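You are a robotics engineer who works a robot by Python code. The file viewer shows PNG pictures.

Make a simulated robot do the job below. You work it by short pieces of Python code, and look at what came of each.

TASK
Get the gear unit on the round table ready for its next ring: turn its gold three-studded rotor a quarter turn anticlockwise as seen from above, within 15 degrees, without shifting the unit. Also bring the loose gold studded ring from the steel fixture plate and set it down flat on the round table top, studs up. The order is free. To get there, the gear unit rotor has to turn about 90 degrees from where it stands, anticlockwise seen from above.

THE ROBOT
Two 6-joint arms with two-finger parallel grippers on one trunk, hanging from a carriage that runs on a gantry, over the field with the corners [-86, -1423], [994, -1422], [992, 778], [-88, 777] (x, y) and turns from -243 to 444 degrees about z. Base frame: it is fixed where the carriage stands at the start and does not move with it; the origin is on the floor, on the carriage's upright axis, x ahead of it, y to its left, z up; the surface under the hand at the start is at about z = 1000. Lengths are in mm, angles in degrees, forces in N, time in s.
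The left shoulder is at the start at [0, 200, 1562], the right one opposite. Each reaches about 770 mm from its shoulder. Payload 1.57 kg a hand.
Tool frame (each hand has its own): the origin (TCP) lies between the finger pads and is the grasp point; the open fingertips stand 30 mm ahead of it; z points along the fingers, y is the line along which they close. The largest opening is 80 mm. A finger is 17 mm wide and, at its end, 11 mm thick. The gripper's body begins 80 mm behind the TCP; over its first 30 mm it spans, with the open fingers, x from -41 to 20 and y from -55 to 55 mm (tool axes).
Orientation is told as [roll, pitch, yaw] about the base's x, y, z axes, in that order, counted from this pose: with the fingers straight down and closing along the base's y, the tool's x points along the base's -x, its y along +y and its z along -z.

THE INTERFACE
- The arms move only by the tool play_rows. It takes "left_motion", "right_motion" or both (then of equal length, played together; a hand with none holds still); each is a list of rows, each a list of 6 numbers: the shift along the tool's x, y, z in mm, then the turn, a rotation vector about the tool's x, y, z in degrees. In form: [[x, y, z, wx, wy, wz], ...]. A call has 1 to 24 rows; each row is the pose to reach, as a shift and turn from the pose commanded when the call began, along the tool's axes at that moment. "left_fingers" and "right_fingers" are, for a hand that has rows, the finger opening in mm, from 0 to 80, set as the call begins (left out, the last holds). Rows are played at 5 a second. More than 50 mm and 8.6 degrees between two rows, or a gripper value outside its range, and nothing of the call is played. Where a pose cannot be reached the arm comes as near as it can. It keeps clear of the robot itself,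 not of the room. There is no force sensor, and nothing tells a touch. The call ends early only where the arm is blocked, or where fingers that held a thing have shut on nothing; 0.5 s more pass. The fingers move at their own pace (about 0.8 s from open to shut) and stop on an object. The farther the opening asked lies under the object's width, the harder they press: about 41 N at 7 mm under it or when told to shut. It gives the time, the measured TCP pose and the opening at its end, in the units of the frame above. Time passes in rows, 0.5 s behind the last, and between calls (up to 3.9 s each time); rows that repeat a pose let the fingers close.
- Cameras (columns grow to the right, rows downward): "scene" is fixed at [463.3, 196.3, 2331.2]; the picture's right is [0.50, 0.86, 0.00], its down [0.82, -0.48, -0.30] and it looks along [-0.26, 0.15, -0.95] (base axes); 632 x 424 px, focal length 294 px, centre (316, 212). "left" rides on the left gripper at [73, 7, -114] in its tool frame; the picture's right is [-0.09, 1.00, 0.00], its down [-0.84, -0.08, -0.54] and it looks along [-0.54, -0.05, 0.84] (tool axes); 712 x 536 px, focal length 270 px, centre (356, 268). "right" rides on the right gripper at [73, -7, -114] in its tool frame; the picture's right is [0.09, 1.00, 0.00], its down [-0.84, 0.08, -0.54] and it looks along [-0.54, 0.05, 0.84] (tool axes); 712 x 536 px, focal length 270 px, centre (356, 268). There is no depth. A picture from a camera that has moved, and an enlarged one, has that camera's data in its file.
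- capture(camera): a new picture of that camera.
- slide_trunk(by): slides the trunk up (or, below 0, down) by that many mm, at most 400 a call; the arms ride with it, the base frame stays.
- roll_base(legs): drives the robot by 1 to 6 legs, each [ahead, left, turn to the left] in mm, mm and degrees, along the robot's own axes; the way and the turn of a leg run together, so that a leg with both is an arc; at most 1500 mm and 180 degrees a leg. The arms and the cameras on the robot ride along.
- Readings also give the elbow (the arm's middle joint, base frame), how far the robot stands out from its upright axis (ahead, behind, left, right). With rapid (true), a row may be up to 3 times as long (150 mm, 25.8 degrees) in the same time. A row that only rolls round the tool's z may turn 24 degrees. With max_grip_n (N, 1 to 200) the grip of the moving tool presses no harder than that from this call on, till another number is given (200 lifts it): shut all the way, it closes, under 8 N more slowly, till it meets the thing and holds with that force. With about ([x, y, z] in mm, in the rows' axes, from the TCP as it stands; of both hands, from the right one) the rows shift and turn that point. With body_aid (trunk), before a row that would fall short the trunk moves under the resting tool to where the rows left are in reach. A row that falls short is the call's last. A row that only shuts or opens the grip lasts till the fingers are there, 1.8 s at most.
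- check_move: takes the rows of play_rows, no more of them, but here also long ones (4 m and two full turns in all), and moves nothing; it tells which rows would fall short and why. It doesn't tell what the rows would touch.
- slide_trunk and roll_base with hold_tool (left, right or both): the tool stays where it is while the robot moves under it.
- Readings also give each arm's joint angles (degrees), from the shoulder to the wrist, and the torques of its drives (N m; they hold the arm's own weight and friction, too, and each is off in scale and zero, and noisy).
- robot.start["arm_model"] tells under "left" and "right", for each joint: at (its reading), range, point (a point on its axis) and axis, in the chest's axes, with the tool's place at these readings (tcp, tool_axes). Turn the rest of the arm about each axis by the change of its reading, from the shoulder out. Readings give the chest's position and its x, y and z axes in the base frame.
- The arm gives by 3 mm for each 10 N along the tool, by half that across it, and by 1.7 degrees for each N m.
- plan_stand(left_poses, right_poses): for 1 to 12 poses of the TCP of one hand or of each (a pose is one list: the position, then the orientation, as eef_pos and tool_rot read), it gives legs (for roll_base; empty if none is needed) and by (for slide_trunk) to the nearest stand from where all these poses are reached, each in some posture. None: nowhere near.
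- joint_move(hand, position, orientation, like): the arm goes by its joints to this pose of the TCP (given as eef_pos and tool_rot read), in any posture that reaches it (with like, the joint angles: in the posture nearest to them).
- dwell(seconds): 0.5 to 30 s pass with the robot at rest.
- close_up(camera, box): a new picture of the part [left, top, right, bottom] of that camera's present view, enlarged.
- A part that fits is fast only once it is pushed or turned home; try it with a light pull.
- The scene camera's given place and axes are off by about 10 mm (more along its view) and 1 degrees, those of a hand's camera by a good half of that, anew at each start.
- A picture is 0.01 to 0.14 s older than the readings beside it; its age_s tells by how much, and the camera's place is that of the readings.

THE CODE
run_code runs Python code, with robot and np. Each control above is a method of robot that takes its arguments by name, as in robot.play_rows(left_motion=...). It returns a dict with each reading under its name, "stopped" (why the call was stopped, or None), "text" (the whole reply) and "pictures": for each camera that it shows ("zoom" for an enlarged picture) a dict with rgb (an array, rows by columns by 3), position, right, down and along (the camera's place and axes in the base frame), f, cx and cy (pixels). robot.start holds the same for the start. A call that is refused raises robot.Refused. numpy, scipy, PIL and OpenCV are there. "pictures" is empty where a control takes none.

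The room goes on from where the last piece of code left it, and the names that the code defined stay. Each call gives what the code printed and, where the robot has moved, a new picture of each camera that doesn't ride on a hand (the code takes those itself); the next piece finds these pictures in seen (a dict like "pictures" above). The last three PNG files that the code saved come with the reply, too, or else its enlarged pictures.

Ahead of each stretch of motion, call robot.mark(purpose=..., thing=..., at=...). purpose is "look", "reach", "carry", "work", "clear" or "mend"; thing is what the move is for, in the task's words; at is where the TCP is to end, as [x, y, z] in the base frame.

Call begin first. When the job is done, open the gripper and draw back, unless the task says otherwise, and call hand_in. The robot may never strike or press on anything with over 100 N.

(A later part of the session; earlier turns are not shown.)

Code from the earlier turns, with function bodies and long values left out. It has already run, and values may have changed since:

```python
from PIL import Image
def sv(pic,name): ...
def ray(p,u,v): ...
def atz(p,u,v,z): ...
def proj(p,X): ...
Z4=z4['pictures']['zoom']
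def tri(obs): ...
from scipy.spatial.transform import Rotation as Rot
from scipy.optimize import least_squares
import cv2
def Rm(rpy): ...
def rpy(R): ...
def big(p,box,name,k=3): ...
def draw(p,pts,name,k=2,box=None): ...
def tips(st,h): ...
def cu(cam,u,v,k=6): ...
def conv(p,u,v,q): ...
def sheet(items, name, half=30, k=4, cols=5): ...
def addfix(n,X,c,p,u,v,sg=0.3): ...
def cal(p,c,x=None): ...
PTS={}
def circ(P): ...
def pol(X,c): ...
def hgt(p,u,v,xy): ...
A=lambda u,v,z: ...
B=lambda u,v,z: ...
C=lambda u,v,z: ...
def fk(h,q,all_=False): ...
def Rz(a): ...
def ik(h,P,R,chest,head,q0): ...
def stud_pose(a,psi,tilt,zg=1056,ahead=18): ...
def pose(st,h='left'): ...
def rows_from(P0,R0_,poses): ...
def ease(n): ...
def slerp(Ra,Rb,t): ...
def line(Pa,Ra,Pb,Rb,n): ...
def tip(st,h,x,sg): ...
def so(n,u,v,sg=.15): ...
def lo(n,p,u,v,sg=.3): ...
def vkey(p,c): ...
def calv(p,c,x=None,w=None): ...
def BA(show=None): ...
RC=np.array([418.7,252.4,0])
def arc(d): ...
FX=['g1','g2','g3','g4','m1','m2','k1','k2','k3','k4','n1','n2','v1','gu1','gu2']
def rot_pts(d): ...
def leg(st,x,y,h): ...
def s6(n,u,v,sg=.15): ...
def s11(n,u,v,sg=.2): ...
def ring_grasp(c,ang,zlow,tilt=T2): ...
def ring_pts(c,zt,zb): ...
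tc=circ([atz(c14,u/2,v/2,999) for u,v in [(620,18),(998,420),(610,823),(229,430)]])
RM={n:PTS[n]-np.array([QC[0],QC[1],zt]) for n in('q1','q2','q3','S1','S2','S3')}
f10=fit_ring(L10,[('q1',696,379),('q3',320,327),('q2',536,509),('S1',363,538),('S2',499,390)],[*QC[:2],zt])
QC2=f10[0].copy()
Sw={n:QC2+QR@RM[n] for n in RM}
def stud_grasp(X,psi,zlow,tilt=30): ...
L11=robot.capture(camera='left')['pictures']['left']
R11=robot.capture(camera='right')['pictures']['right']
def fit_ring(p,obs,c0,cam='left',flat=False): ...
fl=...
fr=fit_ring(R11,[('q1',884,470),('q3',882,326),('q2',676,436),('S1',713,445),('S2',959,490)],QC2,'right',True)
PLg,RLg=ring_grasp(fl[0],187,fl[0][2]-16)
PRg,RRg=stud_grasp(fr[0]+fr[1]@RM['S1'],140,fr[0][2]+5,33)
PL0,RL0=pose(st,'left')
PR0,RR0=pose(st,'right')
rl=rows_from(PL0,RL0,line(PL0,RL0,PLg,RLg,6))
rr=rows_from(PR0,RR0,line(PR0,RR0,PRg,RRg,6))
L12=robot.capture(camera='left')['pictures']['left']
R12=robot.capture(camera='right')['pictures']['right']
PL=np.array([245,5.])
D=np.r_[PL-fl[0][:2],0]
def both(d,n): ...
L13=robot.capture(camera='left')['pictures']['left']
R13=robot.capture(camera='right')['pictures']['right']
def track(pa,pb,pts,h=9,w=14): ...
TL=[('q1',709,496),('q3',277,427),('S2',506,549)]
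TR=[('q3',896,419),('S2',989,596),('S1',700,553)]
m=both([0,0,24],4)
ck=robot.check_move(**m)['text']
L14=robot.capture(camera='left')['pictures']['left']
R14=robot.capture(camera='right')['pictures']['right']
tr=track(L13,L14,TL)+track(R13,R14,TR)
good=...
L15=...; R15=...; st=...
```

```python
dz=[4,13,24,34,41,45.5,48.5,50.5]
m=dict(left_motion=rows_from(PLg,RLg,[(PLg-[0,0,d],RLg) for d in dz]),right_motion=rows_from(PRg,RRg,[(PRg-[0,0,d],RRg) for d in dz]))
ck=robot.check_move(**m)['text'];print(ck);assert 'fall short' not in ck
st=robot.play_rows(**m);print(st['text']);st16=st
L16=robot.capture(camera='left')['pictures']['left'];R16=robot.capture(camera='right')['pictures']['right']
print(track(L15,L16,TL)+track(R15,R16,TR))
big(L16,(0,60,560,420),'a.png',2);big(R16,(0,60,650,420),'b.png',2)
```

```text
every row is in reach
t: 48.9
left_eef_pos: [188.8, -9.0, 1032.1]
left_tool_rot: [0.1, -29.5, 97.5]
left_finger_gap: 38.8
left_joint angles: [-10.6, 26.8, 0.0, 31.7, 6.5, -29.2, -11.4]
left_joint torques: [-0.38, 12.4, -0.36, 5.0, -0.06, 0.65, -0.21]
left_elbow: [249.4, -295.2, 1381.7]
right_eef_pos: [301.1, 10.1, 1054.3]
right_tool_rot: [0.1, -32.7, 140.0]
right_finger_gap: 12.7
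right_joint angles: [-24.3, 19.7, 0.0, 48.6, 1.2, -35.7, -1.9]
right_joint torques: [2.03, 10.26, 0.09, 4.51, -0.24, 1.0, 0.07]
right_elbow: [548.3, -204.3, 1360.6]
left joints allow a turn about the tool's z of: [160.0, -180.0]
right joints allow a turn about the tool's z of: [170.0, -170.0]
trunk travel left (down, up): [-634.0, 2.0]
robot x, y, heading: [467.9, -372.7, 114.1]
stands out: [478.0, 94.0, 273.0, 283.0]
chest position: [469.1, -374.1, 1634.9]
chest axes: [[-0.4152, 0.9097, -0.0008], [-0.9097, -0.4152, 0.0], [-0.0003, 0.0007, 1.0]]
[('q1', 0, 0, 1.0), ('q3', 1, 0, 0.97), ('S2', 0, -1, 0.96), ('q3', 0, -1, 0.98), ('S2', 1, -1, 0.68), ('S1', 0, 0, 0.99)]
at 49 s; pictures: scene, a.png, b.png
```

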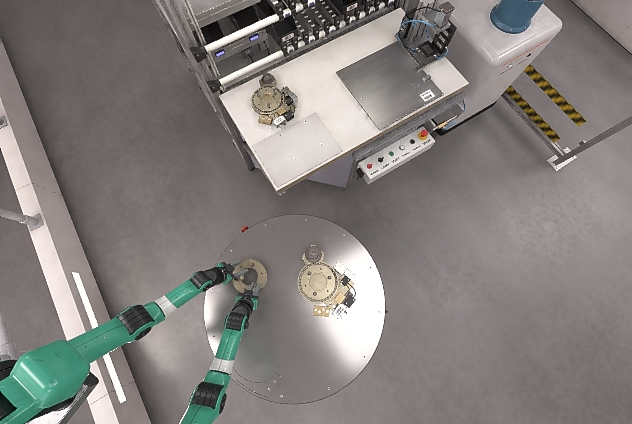

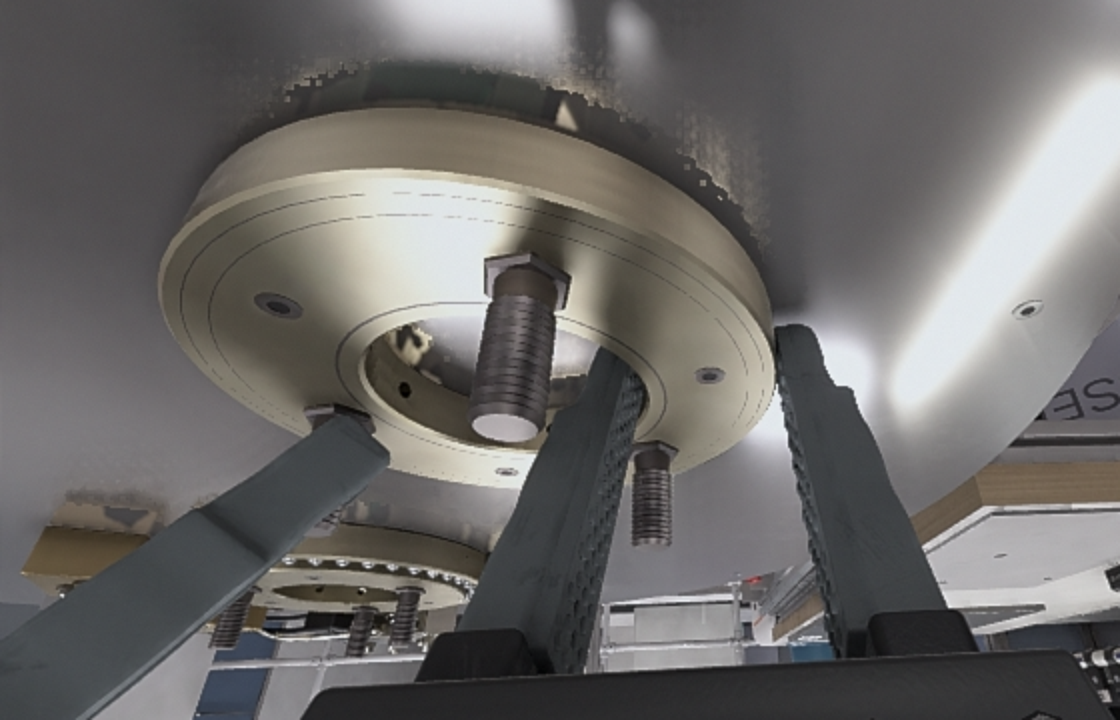

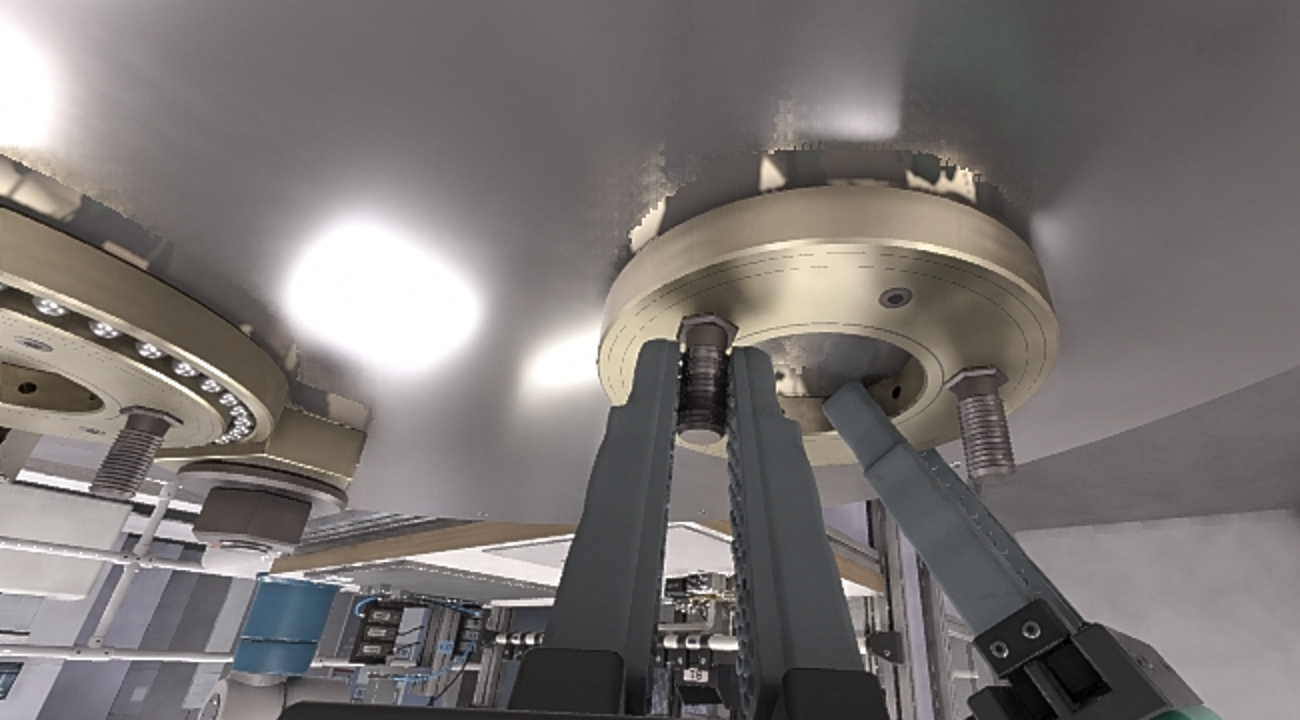

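```python
ch=np.array(st['chest position']);hd=st['robot x, y, heading'][2]+.4
m={};ok=True;ends={}
for h,t0 in(('left',30),('right',33)):
    P0,R0_=pose(st,h);psi=st[h+'_tool_rot'][2];R0_=Rm([0,-t0,psi]);path=[]
    for dz,bk,tf in [(6,0,0),(20,1,0),(40,3,.05),(62,7,.25),(84,16,.5),(104,28,.72),(120,40,.88),(131,50,.97),(135,54,1)]:
        path.append((P0+[0,0,dz]+Rz(psi)@[-bk,0,0],Rm([0,-(t0+20*tf),psi])))
    q=st[h+'_joint angles'];mgs=[]
    for P,R in path: q,e,mg=ik(h,P,R,ch,hd,q);mgs.append(round(mg,1));ok&=mg>.5
    print(h,mgs);m[h+'_motion']=rows_from(P0,R0_,path);ends[h]=path[-1][0]
ck=robot.check_move(**m)['text'];print(ck);assert ok and 'fall short' not in ck
robot.mark(purpose='clear',thing='loose gold studded ring on the round table top',at=ends['left'].round(0).tolist())
st=robot.play_rows(left_motion=[[0]*6],right_motion=[[0]*6],left_fingers=56,right_fingers=34);print(st['stopped'],st['left_finger_gap'],st['right_finger_gap'],st['left_eef_pos'],st['right_eef_pos'])
assert st['left_finger_gap']>52 and st['right_finger_gap']>30
st=robot.play_rows(**m);print(st['text'])
Z17=robot.close_up(camera='scene',box=[200,222,385,346])['pictures']['zoom'];draw(cal(Z17,'scene'),[PTS[n] for n in FX]+rot_pts(90),'a.png')
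L17=robot.capture(camera='left')['pictures']['left'];big(L17,(0,0,712,536),'b.png',2)
Z18=robot.close_up(camera='scene',box=[272,248,377,318])['pictures']['zoom'];big(Z18,(130,0,530,424),'c.png',3)
```

```text
left [np.float64(22.5), np.float64(16.1), np.float64(9.9), np.float64(8.0), np.float64(8.4), np.float64(9.4), np.float64(10.3), np.float64(10.5), np.float64(10.5)]
right [np.float64(17.4), np.float64(12.5), np.float64(7.6), np.float64(6.6), np.float64(7.8), np.float64(9.4), np.float64(10.7), np.float64(11.1), np.float64(11.2)]
every row is in reach
None 55.6 34.0 [186.9, -5.8, 1031.4] [301.2, 11.6, 1050.9]
t: 52.2
left_eef_pos: [196.3, -57.8, 1165.6]
left_tool_rot: [0.5, -49.2, 96.9]
left_finger_gap: 55.6
left_joint angles: [-7.7, -5.8, 0.0, 99.9, 9.8, -45.7, -13.4]
left_joint torques: [-0.58, 5.22, -0.56, 5.72, 0.36, 0.71, 0.03]
left_elbow: [285.9, -452.1, 1328.0]
right_eef_pos: [342.5, -20.8, 1185.8]
right_tool_rot: [0.7, -52.6, 139.3]
right_finger_gap: 34.0
right_joint angles: [-23.1, -7.6, 0.0, 104.0, 3.1, -43.9, -3.3]
right_joint torques: [-0.19, 4.76, 0.23, 4.72, 0.08, 0.96, 0.01]
right_elbow: [652.2, -295.3, 1332.9]
left joints allow a turn about the tool's z of: [160.0, -180.0]
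right joints allow a turn about the tool's z of: [170.0, -170.0]
trunk travel left (down, up): [-634.0, 2.0]
robot x, y, heading: [467.9, -372.6, 114.1]
stands out: [438.0, 94.0, 271.0, 282.0]
chest position: [468.9, -373.6, 1634.7]
chest axes: [[-0.4152, 0.9097, 0.0], [-0.9097, -0.4152, 0.0], [0.0, 0.0, 1.0]]
at 52 s; pictures: scene, a.png, b.png, c.png
```

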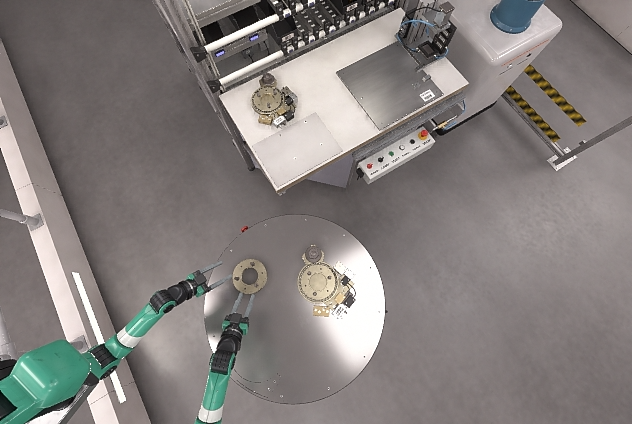

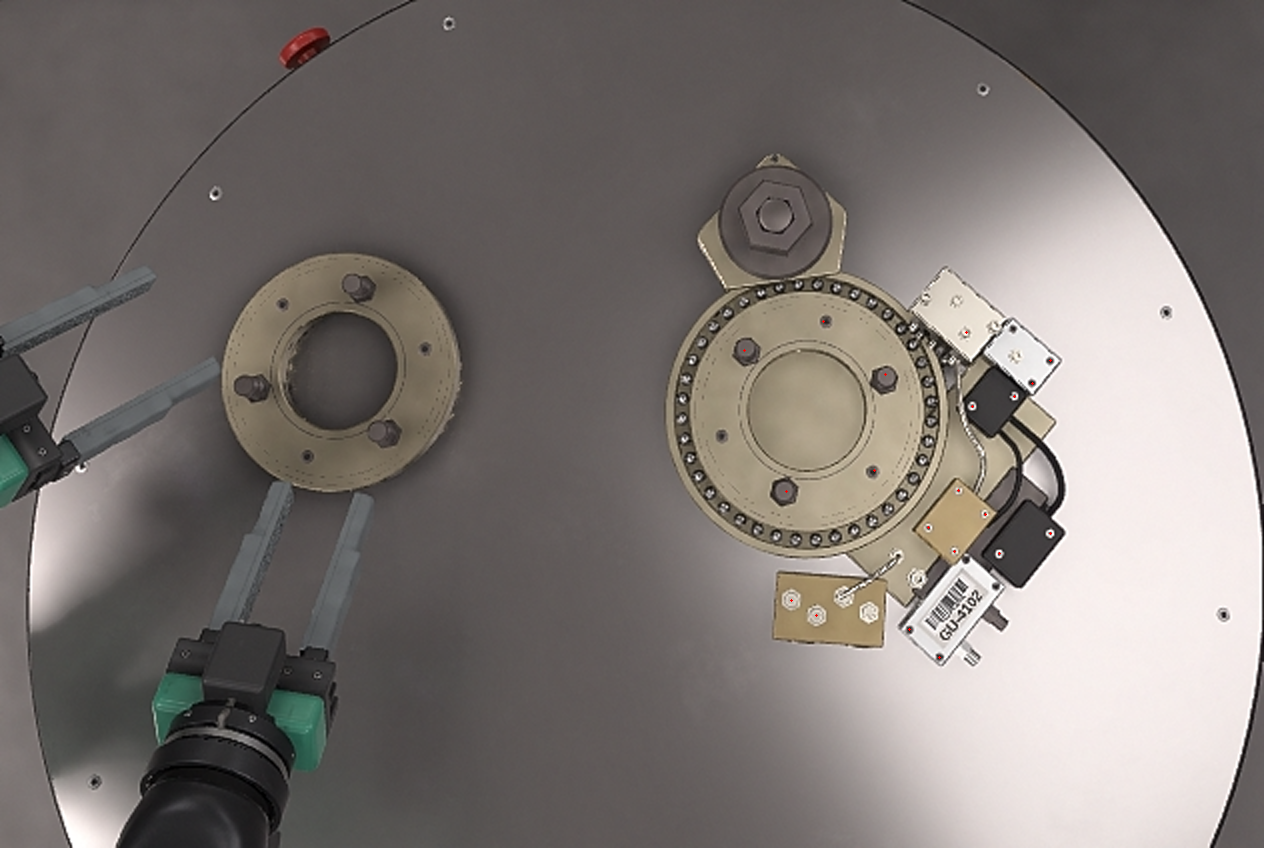

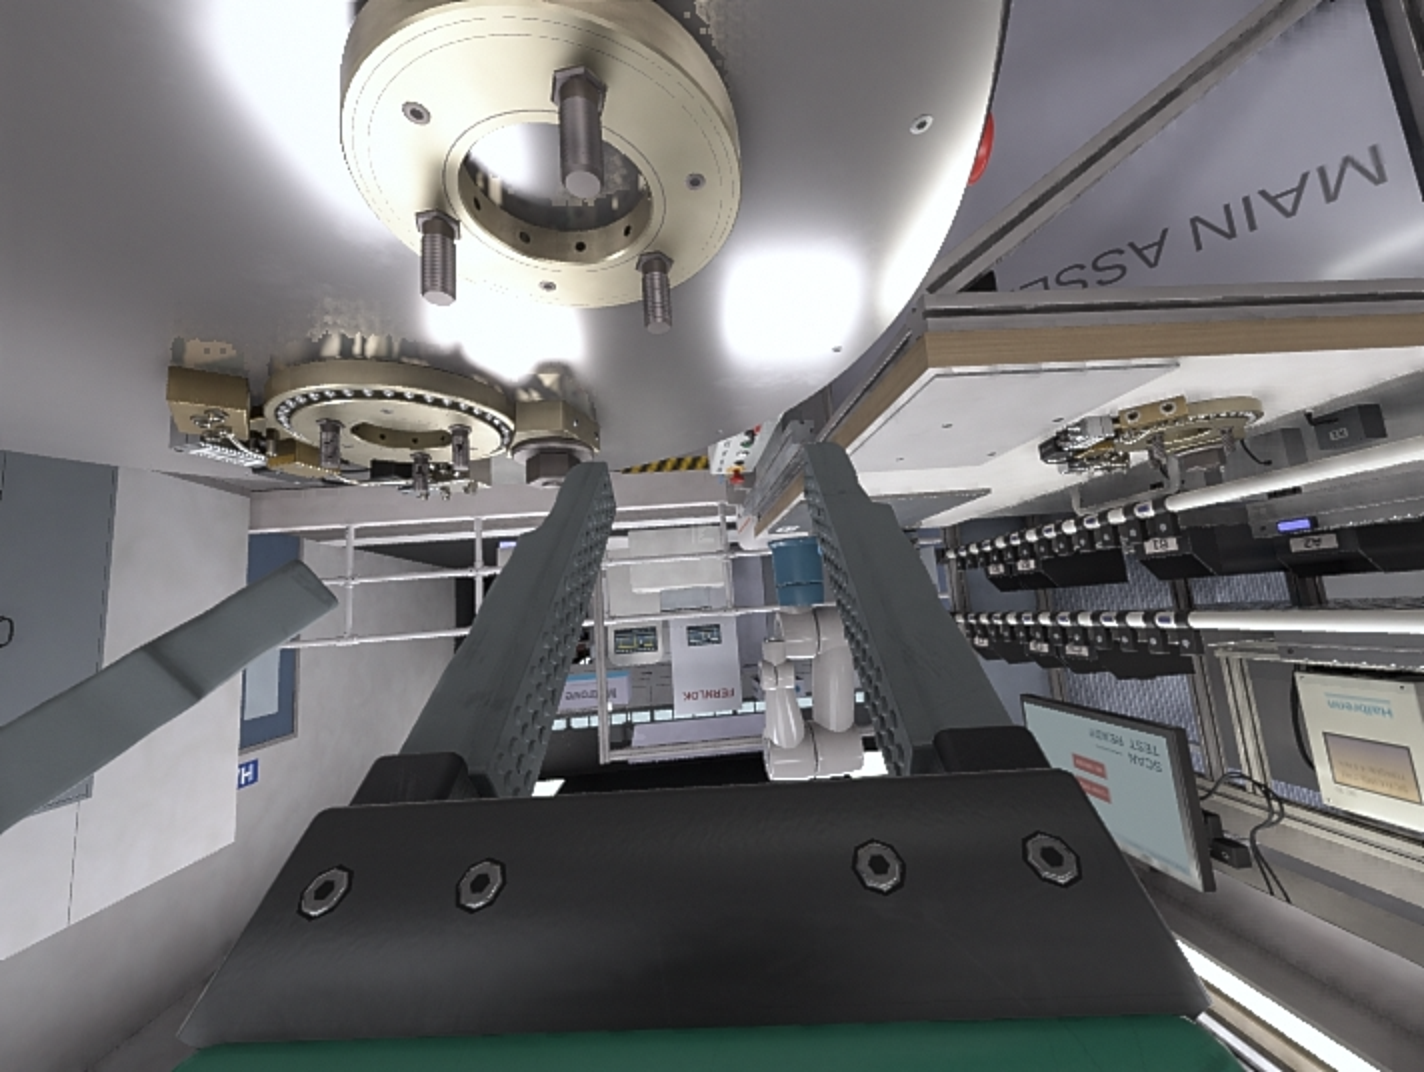

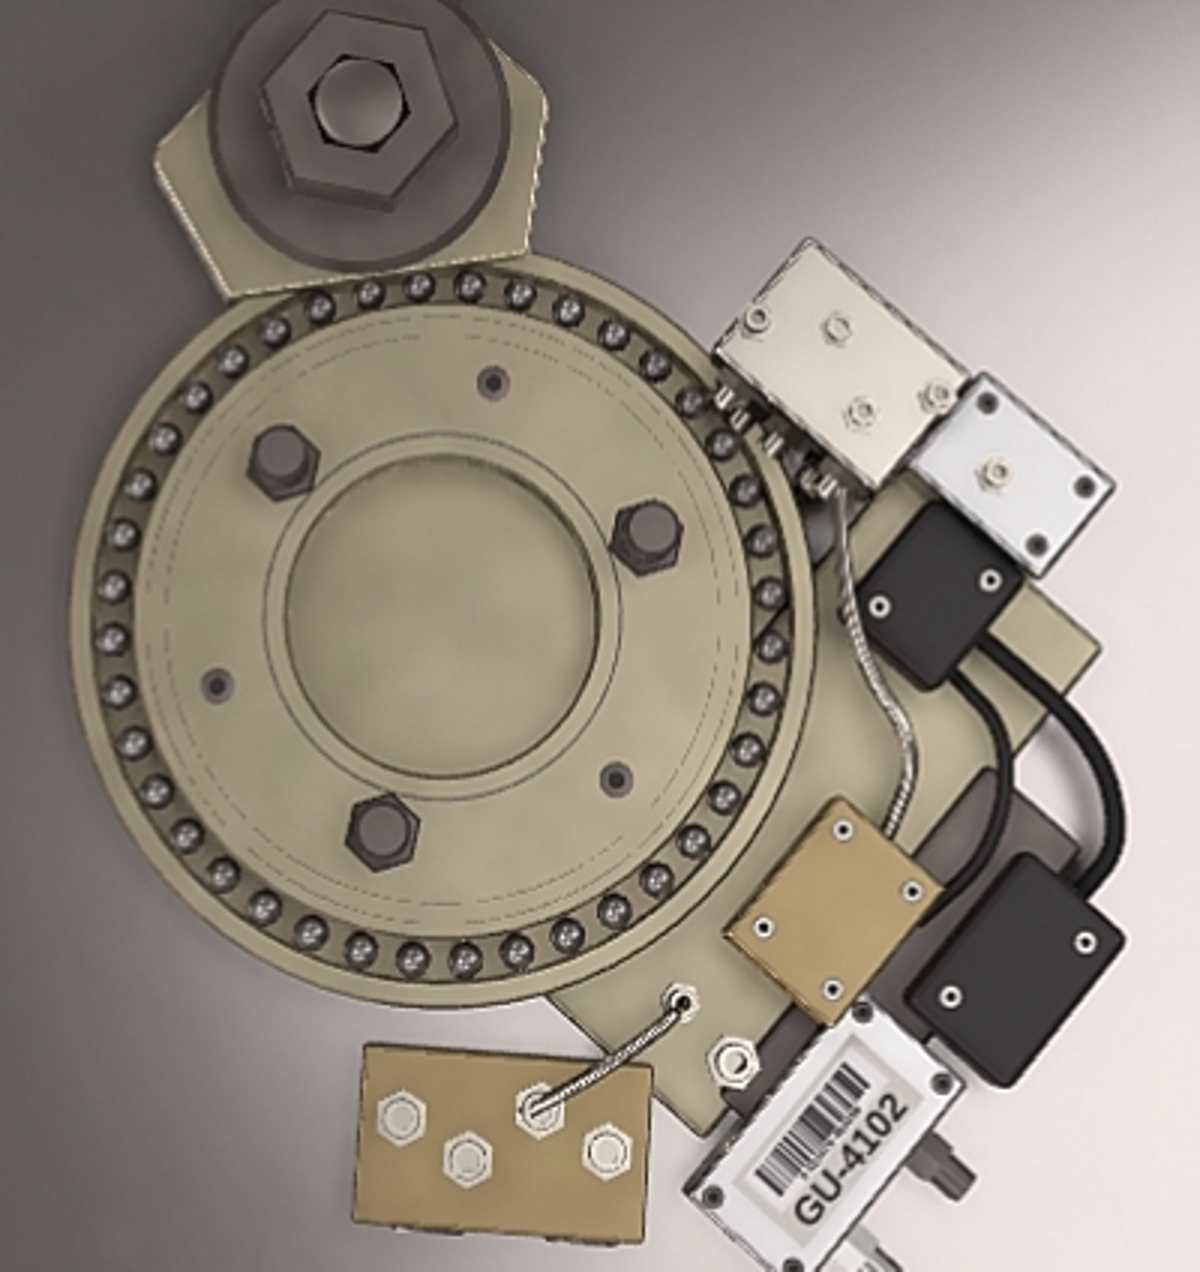

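```python
c18=cal(Z18,'scene')
for n,u,v in [('A',282,453),('B',653,529),('C',383,832),('r2',493,383),('r3',617,780)]:
    X=atz(c18,130+u/3,v/3,PTS[n][2]);print(n,round((pol(X,RC)[1]-pol(PTS[n],RC)[1])%360,1))
ff=fit_ring(L17,[('q1',696,181),('q3',416,113),('q2',548,286),('S1',439,298),('S2',583,184),('S3',659,328)],[243,10,1018])
print('ring edge to table edge',389.5-74-np.linalg.norm(ff[0][:2]-tc[0]))
Z19=robot.close_up(camera='scene',box=[200,0,500,200])['pictures']['zoom']
Image.fromarray(np.hstack([Z4['rgb'],Z19['rgb']]).astype(np.uint8)).save('a.png')
```

```text
A 88.0
B 88.2
C 89.0
r2 88.0
r3 88.6
centre [ 239.6   11.4 1017.3] rot [-0.1  0.1 -0.5] res 0.5 lowest [296.7  58.4 998.8]
ring edge to table edge 89.13602708869345
at 52 s; pictures: a.png
```

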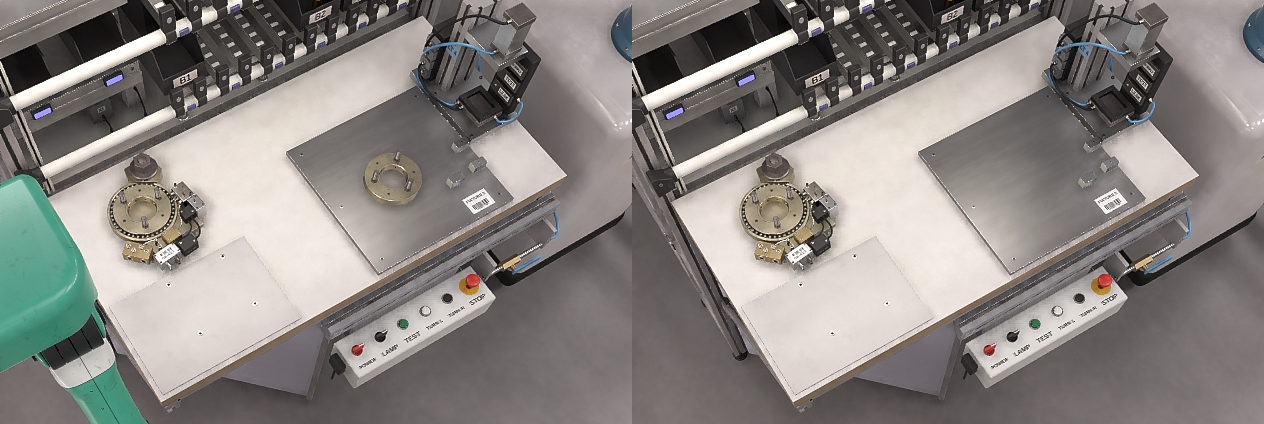

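Request:
hand_in()

```text
Handed in.
```

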